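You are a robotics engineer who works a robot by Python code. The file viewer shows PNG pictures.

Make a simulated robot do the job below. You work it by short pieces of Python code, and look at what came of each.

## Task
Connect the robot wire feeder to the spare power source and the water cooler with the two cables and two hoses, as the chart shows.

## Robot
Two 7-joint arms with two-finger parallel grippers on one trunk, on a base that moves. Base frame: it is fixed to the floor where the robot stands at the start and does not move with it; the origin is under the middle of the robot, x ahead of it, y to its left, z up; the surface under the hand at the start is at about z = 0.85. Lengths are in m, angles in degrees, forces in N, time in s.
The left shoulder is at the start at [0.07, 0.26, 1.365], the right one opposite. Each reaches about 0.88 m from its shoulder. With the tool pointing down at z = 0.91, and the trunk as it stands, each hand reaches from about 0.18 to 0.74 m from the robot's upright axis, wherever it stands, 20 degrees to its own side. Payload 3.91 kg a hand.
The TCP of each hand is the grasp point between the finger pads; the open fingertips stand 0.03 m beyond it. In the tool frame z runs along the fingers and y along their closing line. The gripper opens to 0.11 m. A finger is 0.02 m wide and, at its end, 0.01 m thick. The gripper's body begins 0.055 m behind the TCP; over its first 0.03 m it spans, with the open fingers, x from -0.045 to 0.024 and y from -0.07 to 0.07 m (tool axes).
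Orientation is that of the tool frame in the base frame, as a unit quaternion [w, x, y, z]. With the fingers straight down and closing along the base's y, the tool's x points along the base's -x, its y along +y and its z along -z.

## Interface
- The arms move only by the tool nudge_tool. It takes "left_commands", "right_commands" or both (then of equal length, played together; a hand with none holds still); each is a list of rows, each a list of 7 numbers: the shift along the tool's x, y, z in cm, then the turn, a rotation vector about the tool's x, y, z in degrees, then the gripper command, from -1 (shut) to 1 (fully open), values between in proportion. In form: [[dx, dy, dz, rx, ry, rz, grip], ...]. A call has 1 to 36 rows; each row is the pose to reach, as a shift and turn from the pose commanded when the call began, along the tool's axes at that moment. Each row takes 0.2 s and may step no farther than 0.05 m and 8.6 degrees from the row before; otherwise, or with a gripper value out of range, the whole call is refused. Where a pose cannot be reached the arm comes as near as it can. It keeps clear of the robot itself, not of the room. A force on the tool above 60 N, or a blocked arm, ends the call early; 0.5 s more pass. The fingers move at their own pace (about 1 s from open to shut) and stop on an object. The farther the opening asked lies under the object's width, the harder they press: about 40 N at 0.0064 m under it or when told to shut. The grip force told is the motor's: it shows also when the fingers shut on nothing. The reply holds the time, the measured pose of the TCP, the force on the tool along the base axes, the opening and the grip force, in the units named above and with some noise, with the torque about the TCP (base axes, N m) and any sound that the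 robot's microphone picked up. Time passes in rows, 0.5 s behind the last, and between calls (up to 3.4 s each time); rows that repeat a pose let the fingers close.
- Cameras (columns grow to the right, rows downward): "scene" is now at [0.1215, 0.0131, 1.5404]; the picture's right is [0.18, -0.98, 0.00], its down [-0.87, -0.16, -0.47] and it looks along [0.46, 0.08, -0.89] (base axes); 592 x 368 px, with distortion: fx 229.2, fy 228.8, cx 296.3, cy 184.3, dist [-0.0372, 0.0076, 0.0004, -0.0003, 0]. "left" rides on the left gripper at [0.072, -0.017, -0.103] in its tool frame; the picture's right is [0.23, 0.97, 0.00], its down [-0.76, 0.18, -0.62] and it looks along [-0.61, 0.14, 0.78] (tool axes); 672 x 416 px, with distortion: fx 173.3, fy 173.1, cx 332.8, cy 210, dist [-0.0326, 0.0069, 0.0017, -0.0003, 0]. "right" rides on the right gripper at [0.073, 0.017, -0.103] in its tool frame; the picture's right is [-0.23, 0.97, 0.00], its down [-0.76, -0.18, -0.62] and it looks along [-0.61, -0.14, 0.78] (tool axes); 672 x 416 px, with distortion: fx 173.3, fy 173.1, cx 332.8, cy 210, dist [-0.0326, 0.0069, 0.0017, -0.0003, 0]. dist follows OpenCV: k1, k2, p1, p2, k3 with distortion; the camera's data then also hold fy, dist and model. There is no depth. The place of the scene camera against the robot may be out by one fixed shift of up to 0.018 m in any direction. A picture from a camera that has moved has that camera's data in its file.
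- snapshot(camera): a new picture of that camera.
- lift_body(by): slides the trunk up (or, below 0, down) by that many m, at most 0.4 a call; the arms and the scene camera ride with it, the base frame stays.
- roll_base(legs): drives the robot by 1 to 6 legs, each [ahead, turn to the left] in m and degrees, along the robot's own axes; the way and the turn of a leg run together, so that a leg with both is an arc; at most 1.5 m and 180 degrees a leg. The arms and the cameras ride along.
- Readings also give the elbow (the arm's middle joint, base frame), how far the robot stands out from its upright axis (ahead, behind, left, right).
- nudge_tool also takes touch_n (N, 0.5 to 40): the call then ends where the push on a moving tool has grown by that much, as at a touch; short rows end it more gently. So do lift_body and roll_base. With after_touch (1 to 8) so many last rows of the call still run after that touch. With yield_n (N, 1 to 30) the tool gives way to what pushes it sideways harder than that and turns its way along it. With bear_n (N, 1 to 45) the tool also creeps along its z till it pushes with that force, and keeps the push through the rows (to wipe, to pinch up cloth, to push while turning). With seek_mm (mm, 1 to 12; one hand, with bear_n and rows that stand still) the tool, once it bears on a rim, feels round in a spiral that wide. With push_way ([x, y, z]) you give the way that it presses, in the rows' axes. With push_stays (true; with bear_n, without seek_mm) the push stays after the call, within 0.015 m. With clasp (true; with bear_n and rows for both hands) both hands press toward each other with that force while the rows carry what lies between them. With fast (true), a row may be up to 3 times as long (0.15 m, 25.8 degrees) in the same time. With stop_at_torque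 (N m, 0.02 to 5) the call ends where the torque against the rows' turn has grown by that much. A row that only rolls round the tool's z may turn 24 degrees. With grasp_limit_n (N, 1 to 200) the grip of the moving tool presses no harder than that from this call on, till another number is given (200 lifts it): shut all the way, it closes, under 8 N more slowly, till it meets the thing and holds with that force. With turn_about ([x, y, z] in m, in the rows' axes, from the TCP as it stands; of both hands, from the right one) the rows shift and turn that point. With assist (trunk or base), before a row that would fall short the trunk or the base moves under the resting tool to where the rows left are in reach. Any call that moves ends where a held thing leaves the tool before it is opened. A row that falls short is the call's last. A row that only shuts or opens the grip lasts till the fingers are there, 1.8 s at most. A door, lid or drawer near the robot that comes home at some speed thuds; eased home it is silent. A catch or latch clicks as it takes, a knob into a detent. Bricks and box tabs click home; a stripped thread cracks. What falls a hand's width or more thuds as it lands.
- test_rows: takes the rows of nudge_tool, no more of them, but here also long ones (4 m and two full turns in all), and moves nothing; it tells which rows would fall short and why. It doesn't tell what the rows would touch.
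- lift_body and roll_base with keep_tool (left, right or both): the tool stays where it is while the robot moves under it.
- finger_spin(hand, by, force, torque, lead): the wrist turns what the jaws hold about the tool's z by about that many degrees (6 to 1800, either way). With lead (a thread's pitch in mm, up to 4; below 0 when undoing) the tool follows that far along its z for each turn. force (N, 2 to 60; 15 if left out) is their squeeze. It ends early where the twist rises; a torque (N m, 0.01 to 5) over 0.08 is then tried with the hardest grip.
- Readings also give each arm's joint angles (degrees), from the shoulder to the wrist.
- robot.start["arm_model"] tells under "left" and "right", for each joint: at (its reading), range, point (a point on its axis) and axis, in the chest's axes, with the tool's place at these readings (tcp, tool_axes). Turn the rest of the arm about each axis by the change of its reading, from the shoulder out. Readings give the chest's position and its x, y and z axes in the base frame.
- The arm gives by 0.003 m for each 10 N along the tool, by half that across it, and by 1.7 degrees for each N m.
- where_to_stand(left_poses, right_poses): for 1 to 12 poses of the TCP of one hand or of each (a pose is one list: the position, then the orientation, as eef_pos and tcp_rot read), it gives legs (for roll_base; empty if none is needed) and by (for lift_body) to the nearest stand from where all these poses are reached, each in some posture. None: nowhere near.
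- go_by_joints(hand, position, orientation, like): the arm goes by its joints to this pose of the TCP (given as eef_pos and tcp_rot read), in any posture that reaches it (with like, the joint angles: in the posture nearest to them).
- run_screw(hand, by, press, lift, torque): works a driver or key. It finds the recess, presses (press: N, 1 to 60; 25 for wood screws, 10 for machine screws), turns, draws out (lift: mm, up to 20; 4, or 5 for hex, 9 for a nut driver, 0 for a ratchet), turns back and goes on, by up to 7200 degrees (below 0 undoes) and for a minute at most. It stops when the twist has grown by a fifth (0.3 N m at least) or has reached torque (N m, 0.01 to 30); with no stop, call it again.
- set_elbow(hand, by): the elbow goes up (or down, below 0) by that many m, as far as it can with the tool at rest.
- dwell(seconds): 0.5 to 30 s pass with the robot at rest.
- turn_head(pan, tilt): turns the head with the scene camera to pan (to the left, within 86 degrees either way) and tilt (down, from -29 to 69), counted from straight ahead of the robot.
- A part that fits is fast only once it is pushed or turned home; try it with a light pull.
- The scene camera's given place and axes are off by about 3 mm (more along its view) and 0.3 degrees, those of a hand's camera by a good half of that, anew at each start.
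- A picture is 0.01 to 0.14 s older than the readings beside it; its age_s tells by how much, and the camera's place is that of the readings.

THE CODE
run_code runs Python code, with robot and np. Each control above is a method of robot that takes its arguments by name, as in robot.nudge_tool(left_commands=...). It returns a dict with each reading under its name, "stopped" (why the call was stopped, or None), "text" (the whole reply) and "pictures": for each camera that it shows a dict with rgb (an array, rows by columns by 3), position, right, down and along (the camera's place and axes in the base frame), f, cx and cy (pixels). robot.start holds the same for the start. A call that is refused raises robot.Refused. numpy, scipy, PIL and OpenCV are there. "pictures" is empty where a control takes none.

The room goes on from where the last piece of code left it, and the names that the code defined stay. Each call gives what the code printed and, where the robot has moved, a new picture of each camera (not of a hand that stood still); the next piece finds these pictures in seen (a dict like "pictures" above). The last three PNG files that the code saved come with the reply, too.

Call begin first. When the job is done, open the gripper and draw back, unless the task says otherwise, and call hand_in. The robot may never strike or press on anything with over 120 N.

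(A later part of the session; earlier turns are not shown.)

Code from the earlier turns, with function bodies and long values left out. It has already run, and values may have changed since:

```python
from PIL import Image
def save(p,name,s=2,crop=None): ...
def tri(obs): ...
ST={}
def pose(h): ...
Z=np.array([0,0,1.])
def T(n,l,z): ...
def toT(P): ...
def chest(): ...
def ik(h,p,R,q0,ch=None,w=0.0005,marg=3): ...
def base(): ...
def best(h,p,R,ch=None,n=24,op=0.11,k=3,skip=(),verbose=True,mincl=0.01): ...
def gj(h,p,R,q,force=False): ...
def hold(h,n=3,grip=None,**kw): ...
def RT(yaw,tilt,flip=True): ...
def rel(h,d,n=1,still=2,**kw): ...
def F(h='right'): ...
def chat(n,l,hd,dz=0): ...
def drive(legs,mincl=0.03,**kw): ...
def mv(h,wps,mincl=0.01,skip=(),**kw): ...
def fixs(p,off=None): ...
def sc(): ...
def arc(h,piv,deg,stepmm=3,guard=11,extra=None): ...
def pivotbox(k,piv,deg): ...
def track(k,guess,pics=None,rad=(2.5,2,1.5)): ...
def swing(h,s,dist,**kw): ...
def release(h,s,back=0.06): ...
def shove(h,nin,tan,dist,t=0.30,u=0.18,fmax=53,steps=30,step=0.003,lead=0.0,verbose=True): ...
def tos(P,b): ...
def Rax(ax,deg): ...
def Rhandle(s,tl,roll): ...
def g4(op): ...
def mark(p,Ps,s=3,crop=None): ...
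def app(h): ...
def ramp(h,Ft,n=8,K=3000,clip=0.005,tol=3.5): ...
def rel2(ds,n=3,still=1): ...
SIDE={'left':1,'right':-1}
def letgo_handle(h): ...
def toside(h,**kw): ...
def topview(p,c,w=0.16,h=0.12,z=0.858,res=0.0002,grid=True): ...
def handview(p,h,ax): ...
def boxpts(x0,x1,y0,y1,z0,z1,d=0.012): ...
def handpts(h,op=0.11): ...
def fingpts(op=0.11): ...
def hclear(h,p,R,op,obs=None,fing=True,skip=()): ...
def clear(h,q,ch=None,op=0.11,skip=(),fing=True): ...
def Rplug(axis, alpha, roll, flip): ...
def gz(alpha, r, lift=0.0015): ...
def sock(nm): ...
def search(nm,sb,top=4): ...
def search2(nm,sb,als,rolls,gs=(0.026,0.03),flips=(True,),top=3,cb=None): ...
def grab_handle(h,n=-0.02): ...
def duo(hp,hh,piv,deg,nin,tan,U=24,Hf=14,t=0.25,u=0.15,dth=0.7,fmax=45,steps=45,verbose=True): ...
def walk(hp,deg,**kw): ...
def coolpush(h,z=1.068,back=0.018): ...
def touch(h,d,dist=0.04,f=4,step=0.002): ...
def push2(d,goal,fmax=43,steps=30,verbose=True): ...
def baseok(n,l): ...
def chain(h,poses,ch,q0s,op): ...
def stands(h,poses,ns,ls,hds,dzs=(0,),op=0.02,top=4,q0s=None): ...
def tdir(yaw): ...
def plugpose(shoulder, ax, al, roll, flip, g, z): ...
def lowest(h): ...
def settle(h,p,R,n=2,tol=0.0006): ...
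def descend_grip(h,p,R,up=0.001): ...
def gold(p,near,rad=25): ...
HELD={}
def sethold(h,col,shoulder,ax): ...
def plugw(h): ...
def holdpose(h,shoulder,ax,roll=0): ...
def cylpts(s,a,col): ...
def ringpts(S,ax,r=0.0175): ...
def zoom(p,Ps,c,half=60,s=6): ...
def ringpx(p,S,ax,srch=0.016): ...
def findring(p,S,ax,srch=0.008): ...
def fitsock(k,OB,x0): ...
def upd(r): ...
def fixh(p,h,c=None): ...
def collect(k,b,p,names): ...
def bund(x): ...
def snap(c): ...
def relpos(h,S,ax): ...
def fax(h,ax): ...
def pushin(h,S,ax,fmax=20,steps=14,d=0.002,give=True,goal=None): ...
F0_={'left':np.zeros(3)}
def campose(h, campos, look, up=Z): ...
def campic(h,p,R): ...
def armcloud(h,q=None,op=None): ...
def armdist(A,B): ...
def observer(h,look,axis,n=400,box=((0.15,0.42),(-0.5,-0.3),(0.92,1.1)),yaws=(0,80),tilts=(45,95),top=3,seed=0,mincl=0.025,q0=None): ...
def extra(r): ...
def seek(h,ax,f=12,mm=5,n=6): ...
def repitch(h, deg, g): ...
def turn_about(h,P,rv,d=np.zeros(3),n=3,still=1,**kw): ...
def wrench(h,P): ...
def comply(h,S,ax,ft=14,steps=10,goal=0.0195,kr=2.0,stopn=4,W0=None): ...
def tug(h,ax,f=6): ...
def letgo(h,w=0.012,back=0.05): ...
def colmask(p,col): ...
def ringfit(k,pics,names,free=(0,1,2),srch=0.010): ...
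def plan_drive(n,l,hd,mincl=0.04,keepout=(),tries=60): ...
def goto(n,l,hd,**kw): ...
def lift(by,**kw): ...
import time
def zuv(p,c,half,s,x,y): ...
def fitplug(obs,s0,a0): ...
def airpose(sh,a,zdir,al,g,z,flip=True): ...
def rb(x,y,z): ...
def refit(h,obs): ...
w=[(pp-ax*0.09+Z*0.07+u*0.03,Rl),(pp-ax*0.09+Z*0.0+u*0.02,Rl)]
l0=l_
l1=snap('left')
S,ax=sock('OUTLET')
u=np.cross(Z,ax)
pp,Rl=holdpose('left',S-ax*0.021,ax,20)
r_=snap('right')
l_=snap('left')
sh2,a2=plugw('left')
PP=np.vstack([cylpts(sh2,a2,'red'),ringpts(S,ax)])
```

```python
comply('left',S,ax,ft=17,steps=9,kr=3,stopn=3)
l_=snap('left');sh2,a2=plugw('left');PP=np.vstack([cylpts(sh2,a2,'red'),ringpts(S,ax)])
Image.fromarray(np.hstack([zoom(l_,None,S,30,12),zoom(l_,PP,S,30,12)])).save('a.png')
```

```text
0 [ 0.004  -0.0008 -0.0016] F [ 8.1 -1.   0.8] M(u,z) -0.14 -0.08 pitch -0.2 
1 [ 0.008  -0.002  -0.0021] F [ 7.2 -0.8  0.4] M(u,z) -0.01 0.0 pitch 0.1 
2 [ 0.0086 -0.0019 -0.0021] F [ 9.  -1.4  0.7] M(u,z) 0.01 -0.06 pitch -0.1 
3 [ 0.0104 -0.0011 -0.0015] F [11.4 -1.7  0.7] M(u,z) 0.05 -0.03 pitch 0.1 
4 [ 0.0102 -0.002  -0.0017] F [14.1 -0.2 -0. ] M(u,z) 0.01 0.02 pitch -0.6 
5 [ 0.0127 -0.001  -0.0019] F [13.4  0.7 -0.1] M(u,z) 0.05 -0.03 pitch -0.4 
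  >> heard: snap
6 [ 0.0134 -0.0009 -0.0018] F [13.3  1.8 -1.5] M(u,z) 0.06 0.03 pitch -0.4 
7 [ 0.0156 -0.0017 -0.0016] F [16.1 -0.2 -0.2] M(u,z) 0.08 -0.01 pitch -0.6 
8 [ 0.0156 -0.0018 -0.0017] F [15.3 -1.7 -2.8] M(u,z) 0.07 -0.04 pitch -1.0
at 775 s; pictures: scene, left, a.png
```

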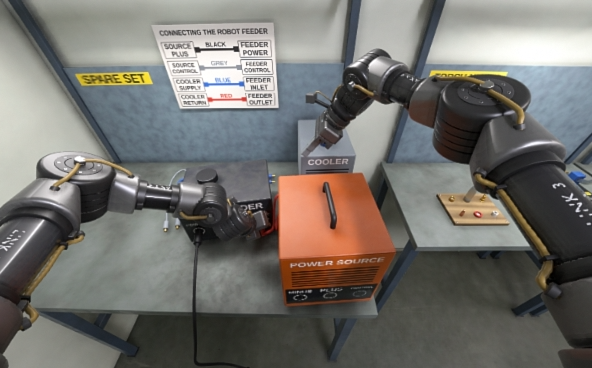

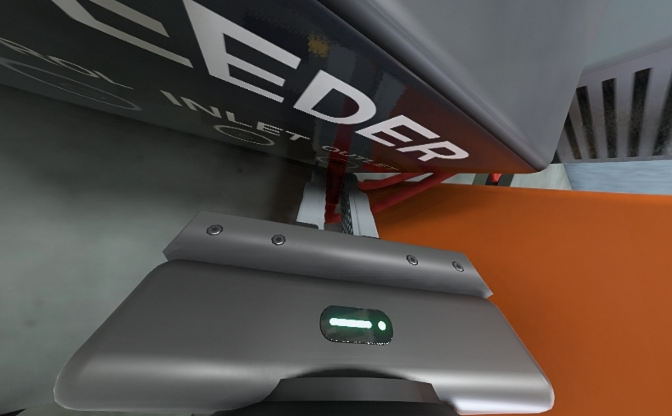

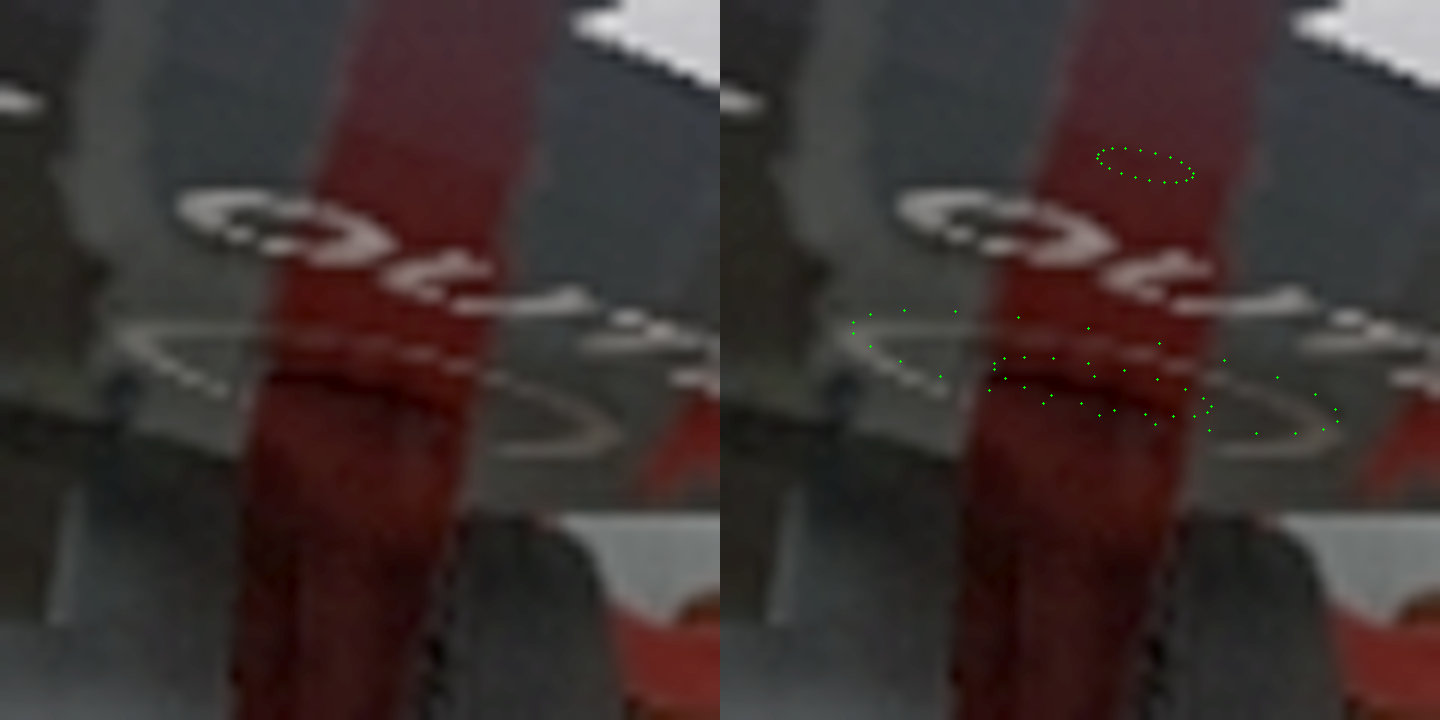

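```python
def finish(h,S,ax,ft=20,w=0.012):
    comply(h,S,ax,ft=ft,steps=3,kr=1.5,stopn=2)
    print('holds',tug(h,ax,5))
    comply(h,S,ax,ft=12,steps=3,kr=1,stopn=2)
    rel(h,ax*float(-(app(h)@ax)/2500),n=2,still=1)
    hold(h,4,grip=g4(ST[h+'_opening']+w));print('F',F(h))
finish('left',S,ax)
p,R=pose('left')
r=mv('left',[(p-R[:,2]*0.05,R),(p-R[:,2]*0.09+u*0.03,R)],step=0.01,mincl=0.003,touch_n=6);HELD.pop('left',None)
s=sc();save(s,'a.png',3,crop=(130,100,400,330))
```

```text
0 [ 0.0157 -0.0017 -0.0016] F [18.  -0.8 -0.4] M(u,z) 0.13 -0.07 pitch -1.2 
1 [ 0.0153 -0.0005 -0.0019] F [18.4 -0.7  0.3] M(u,z) 0.06 -0.06 pitch -1.5 
2 [ 0.0153 -0.0005 -0.0019] F [20.8 -1.5 -0.2] M(u,z) 0.13 -0.08 pitch -1.6 
tug [-5.4  2.6 -0.4] moved -0.0001
holds True
0 [ 0.0158 -0.0015 -0.0017] F [ 4.5  0.4 -1.2] M(u,z) 0.06 -0.01 pitch -0.7 
1 [ 0.0158 -0.0014 -0.0016] F [ 7.  -0.4 -0.9] M(u,z) 0.08 -0.01 pitch -0.8 
2 [ 0.0158 -0.0015 -0.0017] F [10.4 -2.1 -1.7] M(u,z) 0.09 -0.01 pitch -1.0 
F [-0.3817  0.1196  0.5   ]
sim ((0.009, 'fing-feeder'), 27, np.float64(0.0), array([  94.,   31., -120.,  116.,  -42.,  -40.,   -2.]))
left [ 0.4018 -0.3324  1.0089] F [-0.6266 -0.3276 -0.1   ] J [93.8, 31.2, -119.0, 116.2, -43.1, -40.1, -1.2]
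at 793 s; pictures: scene, left, a.png
```

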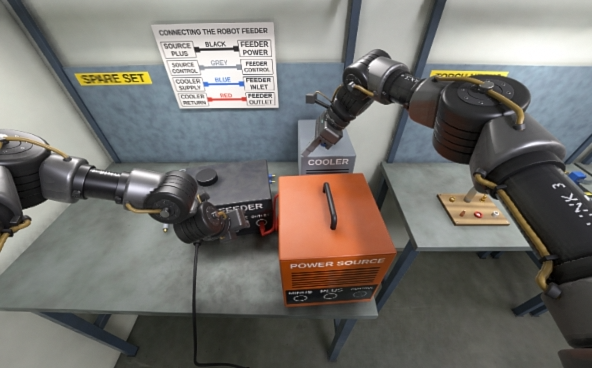

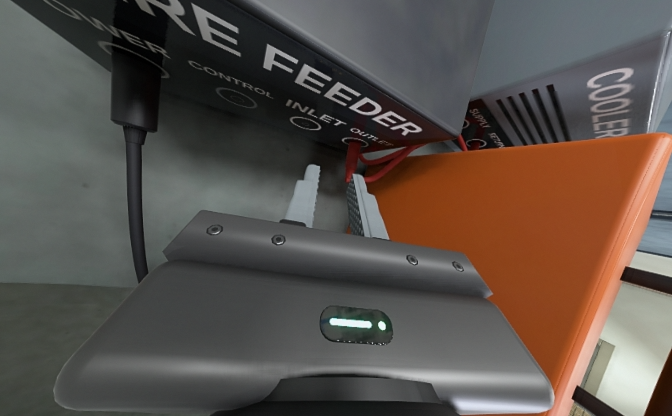

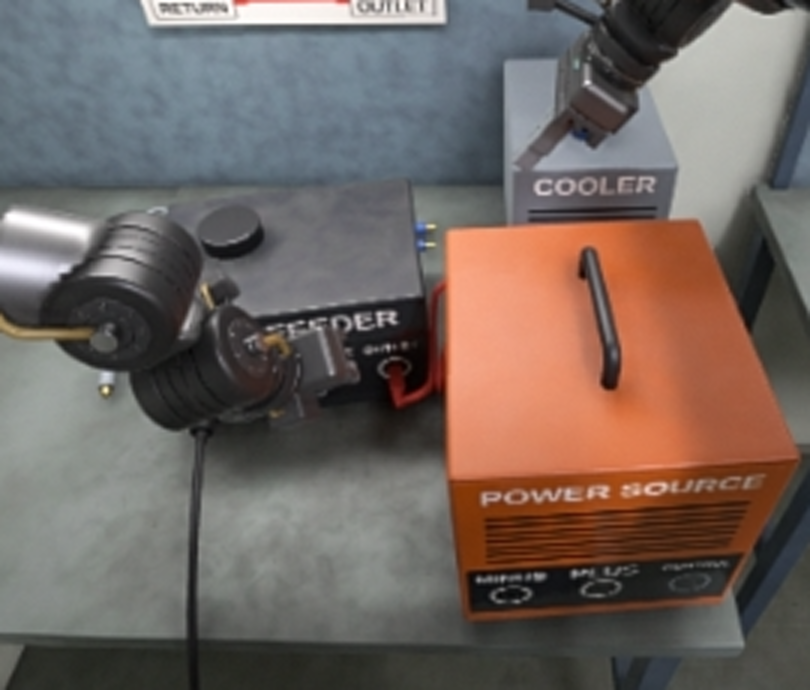

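```python
r=mv('left',[(T(0.36,-0.2,1.15),None)],step=0.03,mincl=0.02)
r=mv('right',[(T(0.54,-0.62,1.19),RT(75,40))],step=0.03,mincl=0.02)
r_=snap('right');save(r_,'a.png',4,crop=(230,30,480,230))
r=mv('right',[(T(0.53,-0.72,1.19),RT(75,45))],step=0.03,mincl=0.02)
r2=snap('right');save(r2,'b.png',4,crop=(230,30,480,230))
```

```text
sim ((0.053, 'fing-feeder'), 12, np.float64(0.0), array([ 117.,   57., -118.,  132.,  -54.,  -22.,   -5.]))
left [ 0.3585 -0.2006  1.1492] F [-0.2863  0.0897  0.1   ] J [117.5, 56.8, -118.1, 132.1, -54.2, -21.3, -4.4]
sim ((0.05, 'fing-source'), 27, np.float64(0.0), array([  99.,   25.,  -94.,   66.,  -57.,   27., -113.]))
right [ 0.541  -0.6205  1.1903] F [ 0.2507  0.131  -0.4   ] J [98.5, 25.6, -92.9, 66.1, -57.4, 27.0, -113.6]
sim ((0.05, 'fing-source'), 27, np.float64(0.0), array([  98.,   38.,  -93.,   69.,  -57.,   33., -121.]))
right [ 0.5281 -0.7198  1.1889] F [-0.8104  1.0923 -1.1   ] J [97.4, 38.0, -92.6, 69.4, -56.4, 32.8, -120.7]
at 798 s; pictures: scene, right, left, a.png, b.png
```

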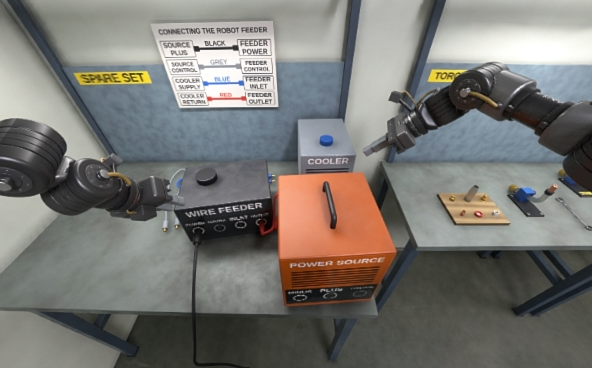

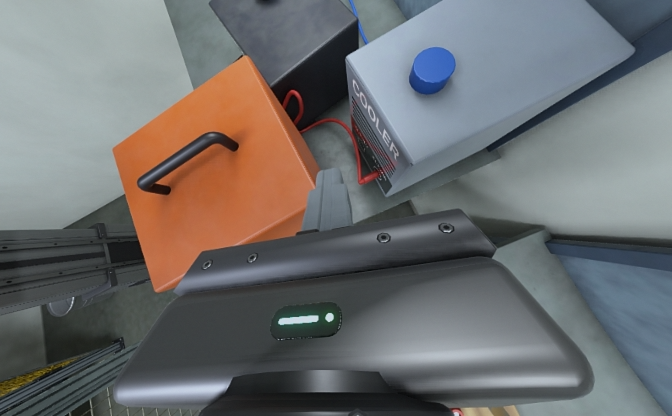

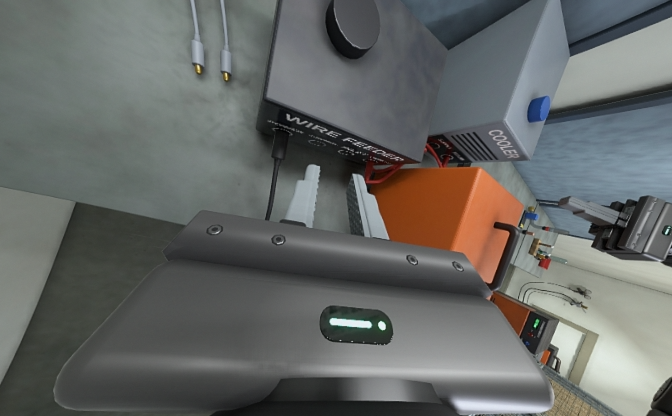

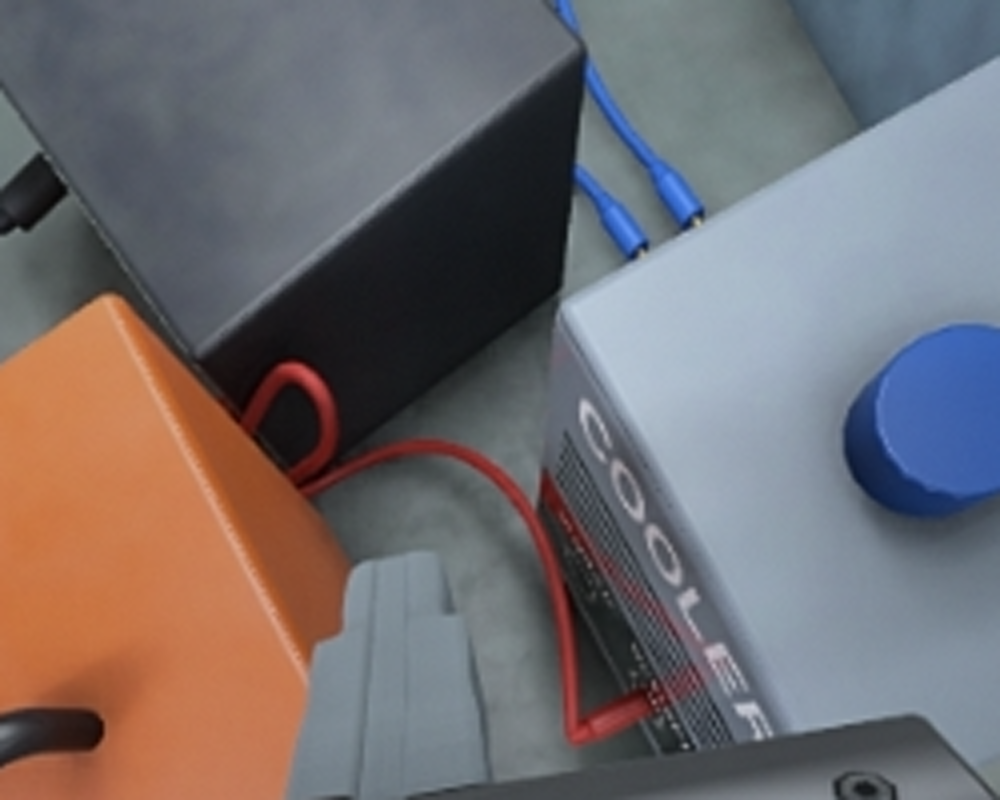

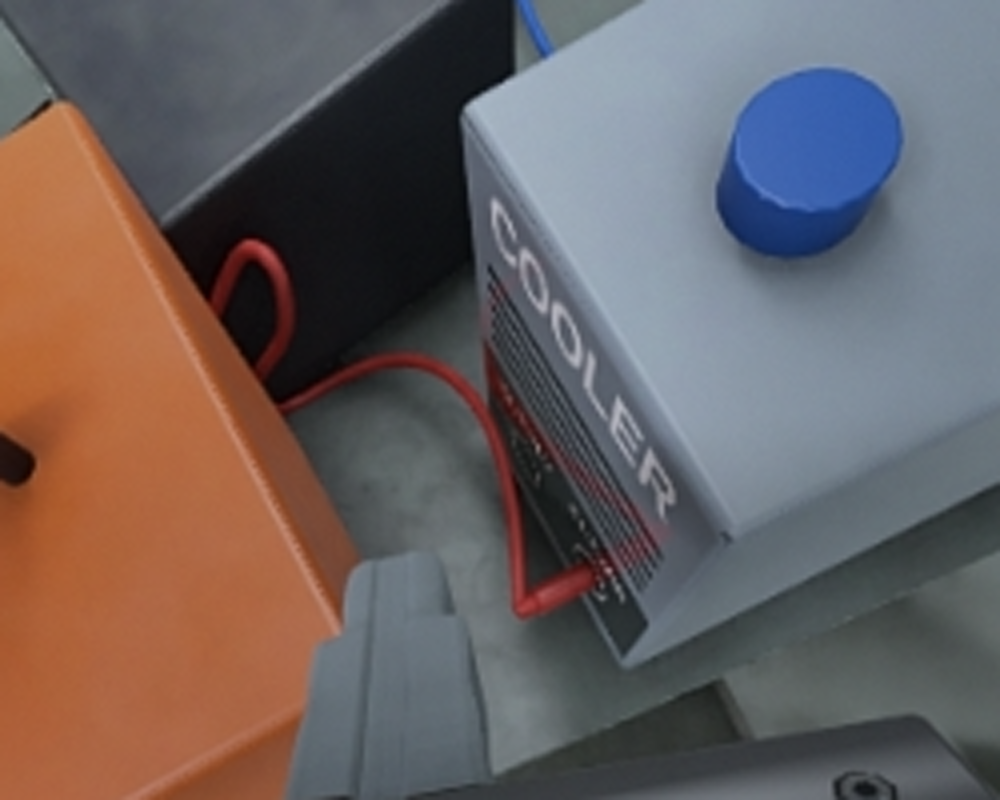

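```python
r=mv('right',[(T(0.40,-0.72,1.3),RT(55,45))],step=0.03,mincl=0.02)
r=mv('left',[(T(0.42,-0.2,1.2),RT(-30,25))],step=0.03,mincl=0.02)
r=goto(-0.12,-0.2,0)
print(ST['left_joint angles'],toT(pose('left')[0]))
r=mv('left',[(T(0.6,0.03,1.12),RT(-45,35))],step=0.03,mincl=0.02)
l_=snap('left');s=sc()
Image.fromarray(topview(l_,(0.68,-0.06),0.36,0.46,res=0.0004)).save('a.png')
```

```text
sim ((0.067, 'fing-source'), 21, np.float64(0.0), array([107.,  55., -79., 114., -63.,  12., -75.]))
right [ 0.4019 -0.7178  1.3002] F [ 0.1724 -0.7876  0.6   ] J [105.6, 54.5, -77.3, 113.4, -64.0, 11.1, -75.6]
sim ((0.122, 'fing-feeder'), 16, np.float64(0.0), array([ 123.,   47., -118.,  109.,  -58.,    7.,  -57.]))
left [ 0.4222 -0.2008  1.1999] F [0.  0.  0.7] J [122.0, 47.5, -117.1, 109.1, -58.3, 6.3, -57.7]
no route
[122.0, 47.5, -117.1, 109.1, -58.3, 6.3, -57.7] [ 0.4222 -0.2008  1.1999]
NOT MOVED ((0.101, 'fing-feeder'), 2, np.float64(0.057), array([  89.,   32., -145.,   10.,   -0.,   71.,  -80.])) left hand would fall short: row 7 (row 7: the arm is stretched; short by 0.007 m and 0.0 degrees; no clear posture reaches the last pose from here; it does with the base 0.1 m ahead and 0.0 to the left; it does with the tool turned by [22.0, -11.0, 17.0] degrees about the base axes; with assist the robot looks for a place from which the rows are in reach)
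at 801 s; pictures: scene, right, left, a.png
```

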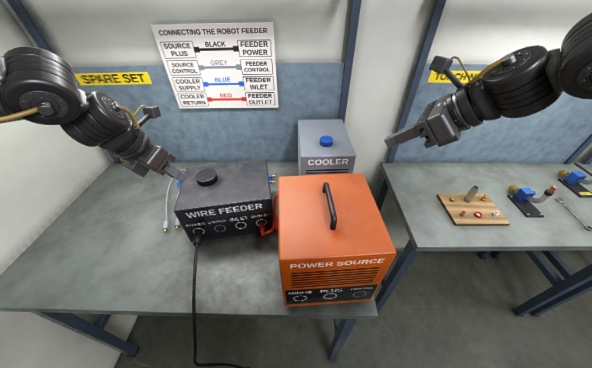

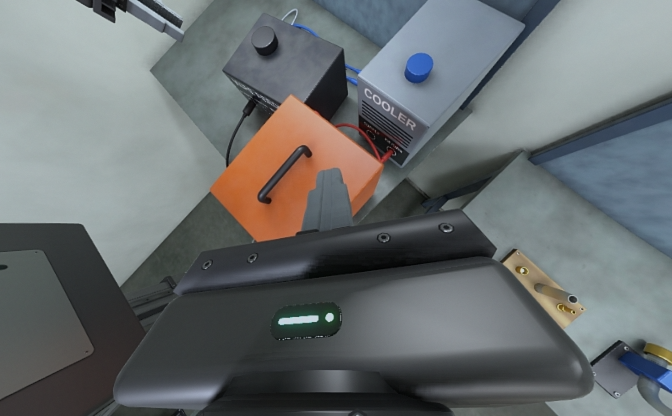

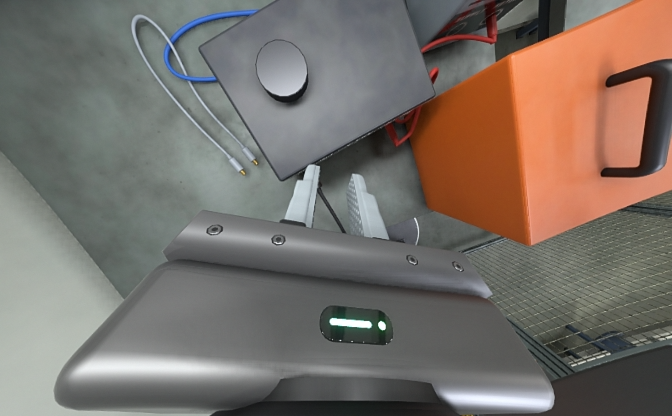

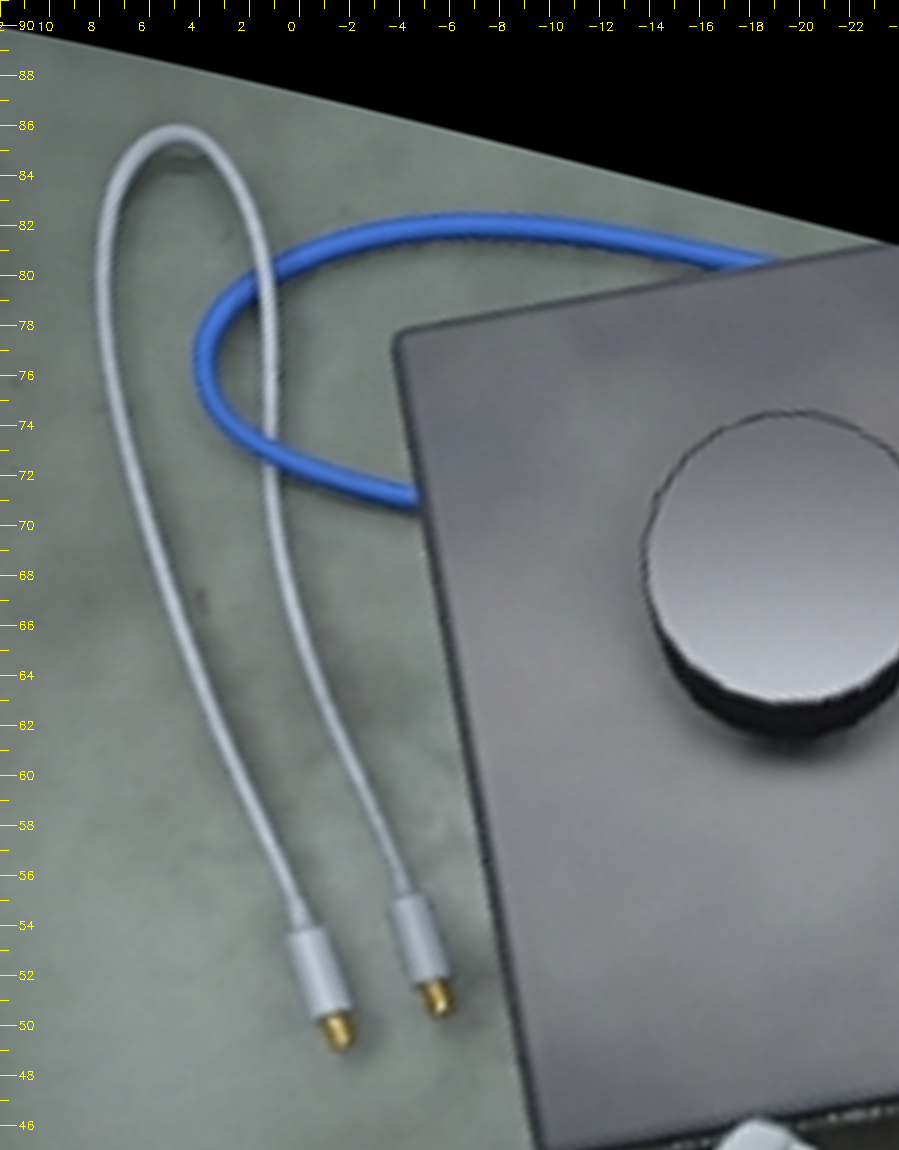

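```python
shg=T(0.504,-0.013,0.858);ag=tdir(-164)
t0=time.time()
for flip in(True,False):
    p,R=plugpose(shg,ag,30,0,flip,0.019,gz(30,0.008));print(flip,toT(p),hclear('left',p,R,0.03,skip=('table',)))
    for st in[(-0.02,0.0,-30,0),(-0.02,0.05,-55,0),(-0.02,-0.15,-20,0),(-0.02,0.05,-55,-0.15),(-0.02,-0.1,-40,-0.15)]:
        print(st);o=best('left',p,R,chat(*st),n=12,op=0.03,k=2,skip=('table',))
print(time.time()-t0)
```

```text
True [ 0.5359 -0.0039  0.8825] [(0.031, 'fing-apron'), (0.054, 'hand-feeder'), (0.066, 'wrist-feeder')]
(-0.02, 0.0, -30, 0)
   3 [ 76.  -6. 125.  59.  81.  11. -99.] [ 0.48 -0.    1.26] [(0.054, 'hand-feeder'), (0.066, 'arm-feeder')]
   3 [  84.   28. -141.   74.  -31.   37. -169.] [0.54 0.16 1.31] [(0.054, 'hand-feeder'), (0.066, 'arm-feeder')]
(-0.02, 0.05, -55, 0)
   5 [  76.   13.  129.   83.   79.    4. -118.] [ 0.52 -0.08  1.26] [(0.054, 'hand-feeder'), (0.066, 'arm-feeder')]
   3 [  81.   62. -135.   92.  -32.   24. -169.] [0.61 0.17 1.31] [(0.054, 'hand-feeder'), (0.066, 'arm-feeder')]
(-0.02, -0.15, -20, 0)
   10 [  77.   32. -125.   66.  -57.   35.  162.] [0.5  0.13 1.28] [(0.054, 'hand-feeder'), (0.066, 'arm-feeder')]
(-0.02, 0.05, -55, -0.15)
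   14 [ 106.   16.  133.  108.   63.   23. -133.] [ 0.54 -0.07  1.29] [(0.054, 'hand-feeder'), (0.066, 'arm-feeder')]
   13 [ -53.  128.   -2.  111.  -13.   30. -153.] [0.6  0.15 1.33] [(0.054, 'hand-feeder'), (0.066, 'arm-feeder')]
(-0.02, -0.1, -40, -0.15)
   18 [ 102.   11.  129.  104.   66.   27. -141.] [ 0.54 -0.1   1.27] [(0.054, 'hand-feeder'), (0.066, 'arm-feeder')]
   8 [ -57.  136.   -5.  108.  -11.   36. -164.] [0.56 0.1  1.34] [(0.054, 'hand-feeder'), (0.066, 'arm-feeder')]
False [ 0.5359 -0.0039  0.8825] [(0.031, 'fing-apron'), (0.054, 'hand-feeder'), (0.066, 'wrist-feeder')]
(-0.02, 0.0, -30, 0)
   10 [  83.   29. -137.   73.  -36.   36.    8.] [0.54 0.16 1.3 ] [(0.054, 'hand-feeder'), (0.066, 'arm-feeder')]
   3 [ 61.  32. -82.  59. -81.  11. -21.] [0.51 0.19 1.2 ] [(0.054, 'hand-feeder'), (0.066, 'arm-feeder')]
(-0.02, 0.05, -55, 0)
   30 [  67.   65. -112.   90.  -45.   20.    5.] [0.6  0.19 1.28] [(0.054, 'hand-feeder'), (0.066, 'arm-feeder')]
   18 [ 40.  64. -68.  87. -66.  12.  -5.] [0.58 0.22 1.23] [(0.054, 'hand-feeder'), (0.066, 'arm-feeder')]
(-0.02, -0.15, -20, 0)
   24 [  76.   33. -122.   65.  -60.   33.  -20.] [0.5  0.13 1.27] [(0.054, 'hand-feeder'), (0.066, 'arm-feeder')]
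   3 [ 65.  33. -93.  55. -81.  18. -35.] [0.48 0.14 1.22] [(0.054, 'hand-feeder'), (0.066, 'arm-feeder')]
(-0.02, 0.05, -55, -0.15)
   15 [ 77.  76. -94. 107. -69.  22.  12.] [0.6  0.25 1.19] [(0.054, 'hand-feeder'), (0.066, 'arm-feeder')]
   7 [-59. 114.  22. 110. -40.  28.  19.] [0.6  0.21 1.27] [(0.054, 'hand-feeder'), (0.066, 'arm-feeder')]
(-0.02, -0.1, -40, -0.15)
   10 [  85.   71. -103.  103.  -74.   25.   -3.] [0.54 0.22 1.2 ] [(0.054, 'hand-feeder'), (0.066, 'arm-feeder')]
   4 [-62. 119.  24. 106. -44.  32.   5.] [0.55 0.18 1.28] [(0.054, 'hand-feeder'), (0.066, 'arm-feeder')]
6.977668762207031
at 801 s; pictures: none, as the robot has not moved
```

```python
r=drive([[-0.2,0],[0,15]])
upd(robot.turn_head(pan=0,tilt=52))
s=sc();l_=snap('left');r_=snap('right');save(s,'a.png',2)
```

```text
sim ((0.131, 'right', 'fing-handle', array([-0.35, -0.5 ,  0.  ]), 13), array([-0.35, -0.5 ,  0.  ]), 15.300000000000004)
base [-0.349  -0.4949  0.    ] 15.0 None
at 805 s; pictures: scene, right, left, a.png
```

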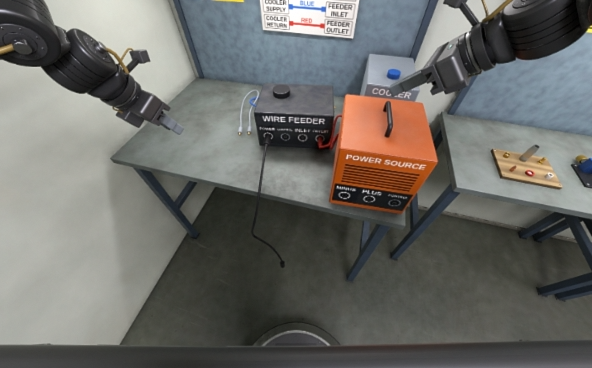

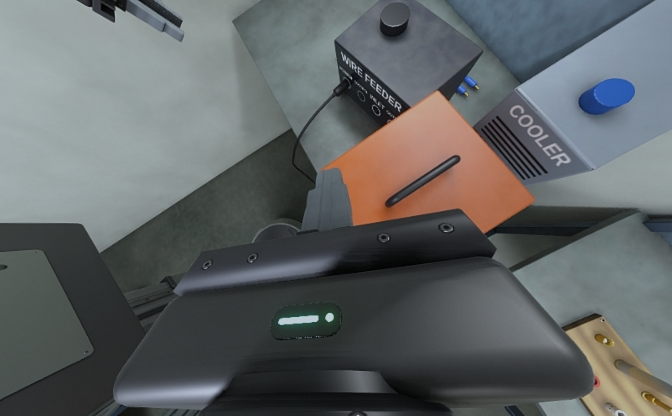

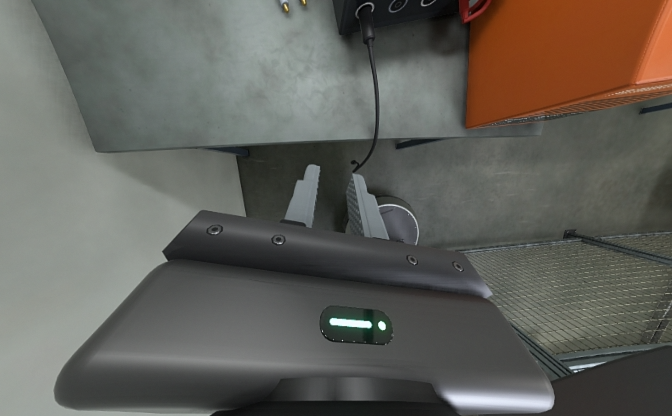

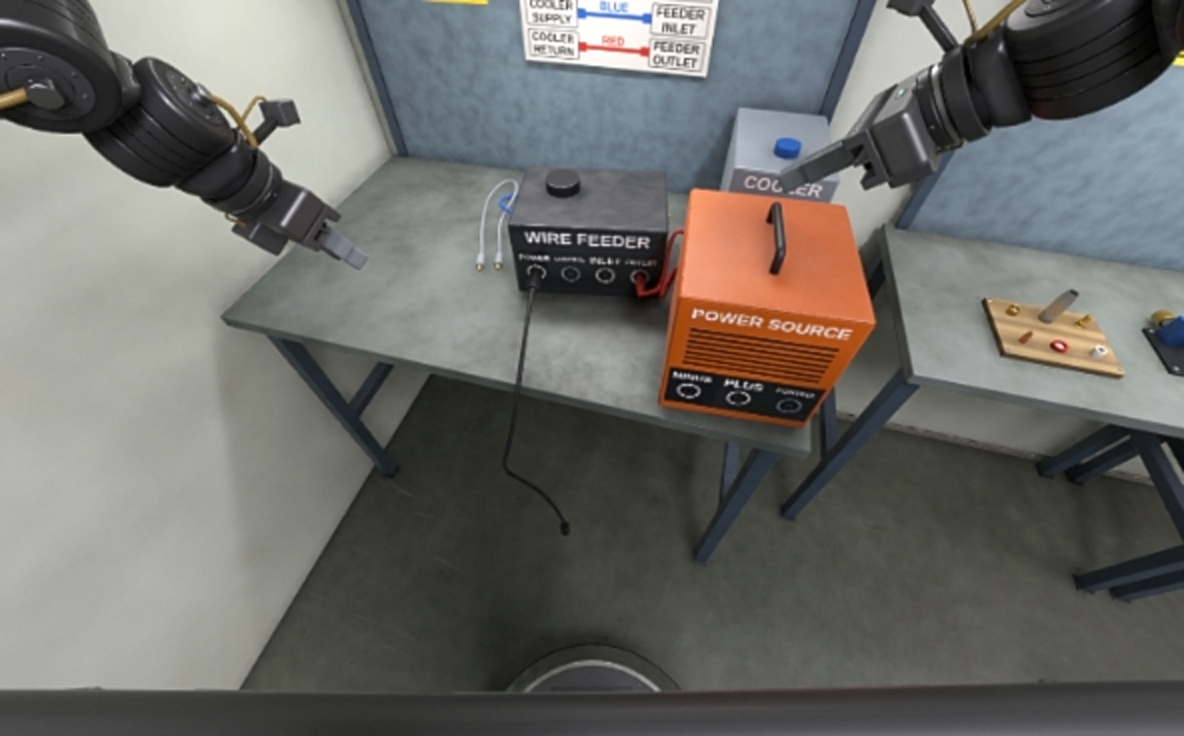

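```python
X,e=tri([(s,282,264),(l_,353,162)]);print(toT(X),e)
K,e=tri([(s,253,234),(l_,354,171)]);print(toT(K),e)
b,a_=base()
for dz in(-0.55,):
  ch=(chest()[0]+Z*dz,chest()[1])
  for yaw in(45,60):
    R=RT(yaw,52,False);p=X-R[:,2]*0.12
    print(dz,yaw,toT(p));o=best('right',p,R,ch,n=14,op=0.06,k=2)
    print(ik('right',X,R,o[0][1],ch))
print(ST['right_joint angles'],toT(pose('right')[0]),toT(pose('left')[0]))
```

```text
[ 0.1739 -0.2844  0.2568] [0.0036, 0.0036]
[ 0.132  -0.1973  0.6697] [0.0019, 0.0019]
-0.55 45 [ 0.107  -0.3513  0.3307]
   28 [ 17.  13. -65. 102.  19. -55.  22.] [-0.08 -0.75  0.43] [(0.241, 'arm-legR'), (0.256, 'hand-legR')]
   26 [ 27.  17. -79. 102.  21. -57.  36.] [-0.02 -0.76  0.45] [(0.194, 'arm-legR'), (0.256, 'hand-legR')]
(array([ 23.9666,   0.9222, -60.432 ,  69.9783,   9.027 , -36.8162,  28.6233]), np.float64(4.717160152328768e-06))
-0.55 60 [ 0.1266 -0.3663  0.3307]
   30 [ 27.  22. -65. 102. -12. -43.  45.] [-0.01 -0.8   0.47] [(0.152, 'arm-legR'), (0.189, 'wrist-legR')]
   30 [ 45.  26. -91. 102.  -2. -42.  61.] [ 0.06 -0.8   0.53] [(0.125, 'arm-legR'), (0.189, 'wrist-legR')]
(array([ 32.2694,   7.0265, -67.8526,  69.2895,  -7.2968, -27.6399,  39.7578]), np.float64(4.6124947108163856e-06))
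[105.2, 54.5, -77.4, 113.6, -63.7, 10.9, -75.8] [ 0.2423 -0.5698  1.3001] [ 0.1266 -0.0645  1.1986]
at 805 s; pictures: none, as the robot has not moved
```

```python
def liftok(dz,n=8):
    c0,R0=chest();w=(9,)
    for t in np.linspace(0,1,n+1)[1:]:
        for h in SIDE:
            c=clear(h,np.array(ST[h+'_joint angles']),(c0+Z*dz*t,R0),ST[h+'_opening'])[0]
            if c[0]<w[0]: w=(c[0],h,c[1],round(dz*t,2))
    return w
r=mv('left',[(T(0.02,-0.06,1.0),RT(-45,50))],step=0.04,mincl=0.03)
r=mv('right',[(T(0.10,-0.52,1.2),None)],step=0.04,mincl=0.03)
R=RT(55,52,False);p=T(0.05,-0.43,0.93)
o=best('right',p,R,n=12,op=0.06,k=2)
r=gj('right',p,R,o[0][1])
w=liftok(-0.58);print(w)
if w[0]>0.04:
    lift(-0.29);lift(-0.29)
hold('right',4,grip=g4(0.07))
```

```text
sim ((0.204, 'fing-table'), 21, np.float64(0.0), array([  89.,   72., -126.,  113.,  -10.,    8., -116.]))
left [ 0.0213 -0.0597  1.0011] F [-0.0185 -0.7278 -0.5   ] J [90.0, 72.9, -125.1, 114.2, -11.9, 7.9, -115.4]
sim ((0.119, 'fing-source'), 1, np.float64(0.017), array([ 139.,   36., -146.,  143.,  -10.,  -19.,  -58.]))
right [ 0.1031 -0.5203  1.1988] F [ 0.1724 -0.7876  1.    ] J [136.2, 38.4, -140.9, 143.9, -15.4, -19.6, -57.0]
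   19 [ 38.  33. -96. 125.  22. -61.  43.] [ 0.03 -0.85  1.06] [(0.154, 'hand-source'), (0.172, 'hand-table')]
   19 [ -2.  15. -36. 125. -18. -61.  23.] [-0.18 -0.81  0.95] [(0.154, 'hand-source'), (0.172, 'hand-table')]
ik [ 38.  33. -96. 125.  22. -61.  43.] 0.0 path (0.092, 'hand-source', np.float64(0.5))
right p [0.1763, -0.395, 0.9319] F [-0.1, 0.3, -0.4] T [-0.01, 0.0, 0.03] open 0.0 28.2 J [36.3, 33.0, -93.0, 125.8, 20.4, -60.8, 42.3] elb [0.2762, -0.8088, 1.0539]
  stopped: None | ['stops so far: 5, the hardest at 80 N']
(0.134, 'right', 'hand-table', np.float64(-0.14))
chest [-0.1833, -0.5812, 1.0371] None
chest [-0.1831, -0.5792, 0.7444] None
at 825 s; pictures: scene, right, left
```

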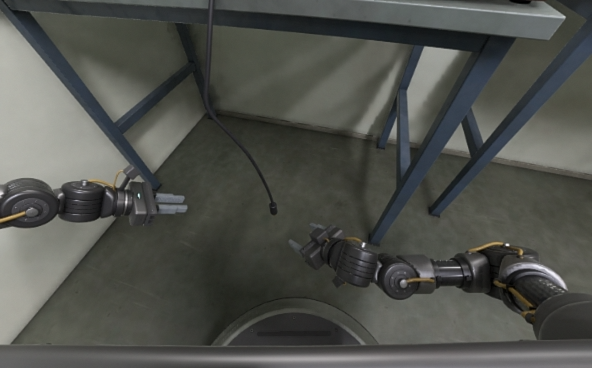

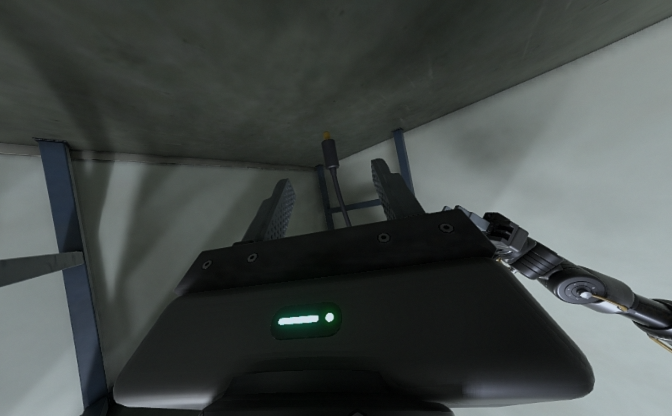

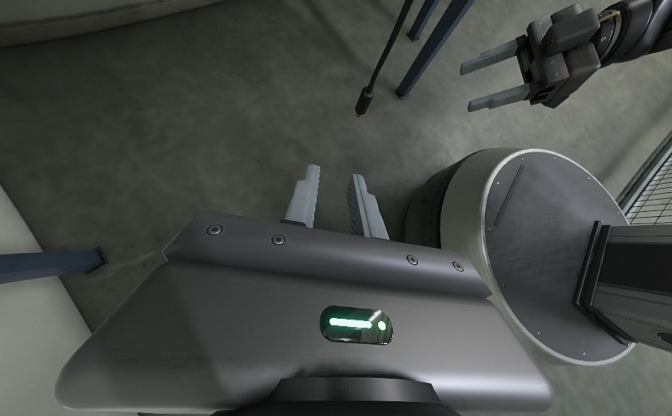

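```python
rA=snap('right');lA=snap('left')
X,e=tri([(rA,330,153),(lA,364,103)]);print(toT(X),e)
R=RT(55,52,False)
r=mv('right',[(X-R[:,2]*0.085,R)],step=0.02,mincl=0.03)
Rq=RT(-50,70);r=mv('left',[(X-Rq[:,2]*0.14+Z*0.0,Rq)],step=0.03,mincl=0.03)
rA=snap('right');lA=snap('left')
Image.fromarray(np.hstack([zoom(rA,None,X,50,7),zoom(lA,None,X,50,7)])).save('a.png')
```

```text
[ 0.1658 -0.2843  0.2567] [0.0003, 0.0003]
sim ((0.124, 'arm-legR'), 22, np.float64(0.0), array([ 42.,  21., -86., 101.,  -1., -50.,  60.]))
right [ 0.1254 -0.3399  0.3076] F [-0.4529  0.5611  0.4   ] J [42.2, 20.7, -86.9, 101.0, -0.6, -49.9, 60.2]
sim ((0.258, 'arm-lwall'), 22, np.float64(0.0), array([  58.,   48., -119.,   91.,   24.,   16., -121.]))
left [ 0.0812 -0.1852  0.3061] F [0.2507 0.131  0.    ] J [57.4, 48.7, -116.8, 92.1, 22.3, 15.7, -121.7]
at 829 s; pictures: scene, right, left, a.png
```

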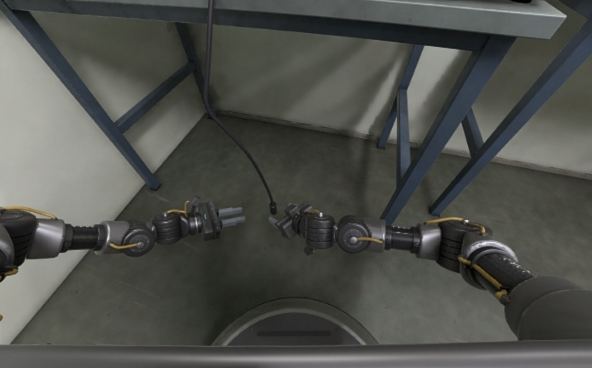

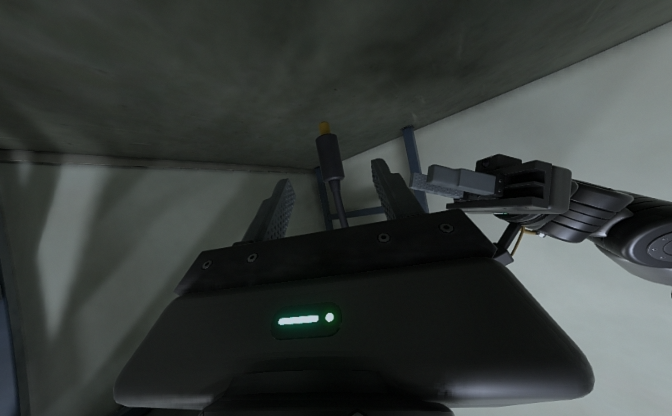

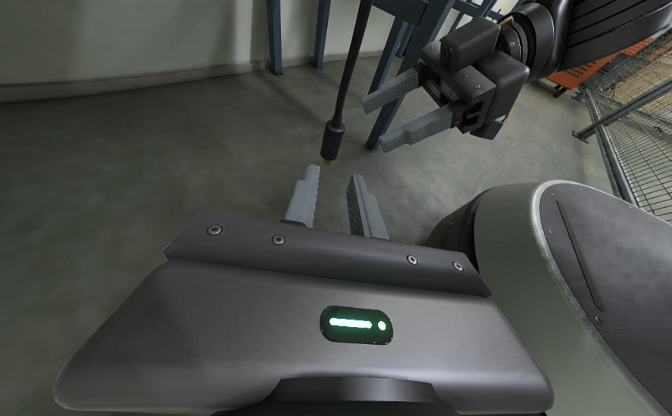

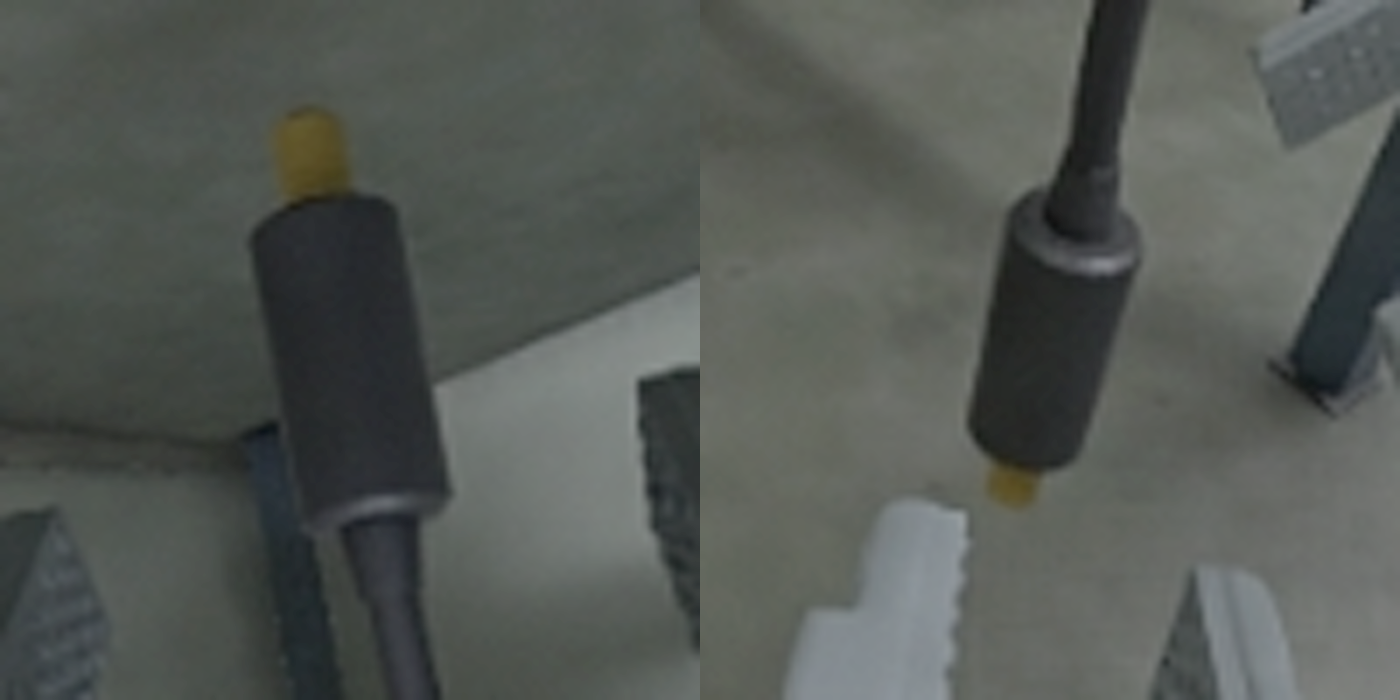

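```python
ts=[0.020,0,-0.050]
obs=[(rA,t,zuv(rA,X,50,7,*q)) for t,q in zip(ts,[(307,120),(323,228),(378,512)])]+[(lA,t,zuv(lA,X,50,7,*q)) for t,q in zip(ts,[(312,490),(325,433),(375,235)])]
sh,a=fitplug(obs,X-Z*0.03,-Z);print(toT(sh),toT(a))
pg,Rg=airpose(sh,a,tdir(55),38,0.026,0.016)
r=mv('right',[(pg-Rg[:,2]*0.04,Rg),(pg,Rg)],step=0.012,grip=g4(0.05),mincl=0.03);settle('right',pg,Rg)
rC=snap('right');lC=snap('left');PP=cylpts(sh,a,'black')
Image.fromarray(np.hstack([zoom(rC,PP,sh-a*0.02,70,5),zoom(lC,PP,X,50,7)])).save('a.png')
```

```text
res [-1.2 -1.1 -0.  -0.   0.8  1.5 -1.   1.6 -0.3  0.4  0.5 -0.9]
[ 0.1688 -0.2831  0.2341] [ 0.024  -0.0028 -0.9997]
sim ((0.116, 'arm-legR'), 33, np.float64(0.0), array([ 44.,  12., -88.,  83.,   1., -41.,  60.]))
right [ 0.163  -0.2921  0.2718] F [1.3245 0.2137 0.    ] J [43.3, 12.4, -86.8, 83.4, -0.7, -41.0, 59.1]
at 832 s; pictures: scene, right, a.png
```

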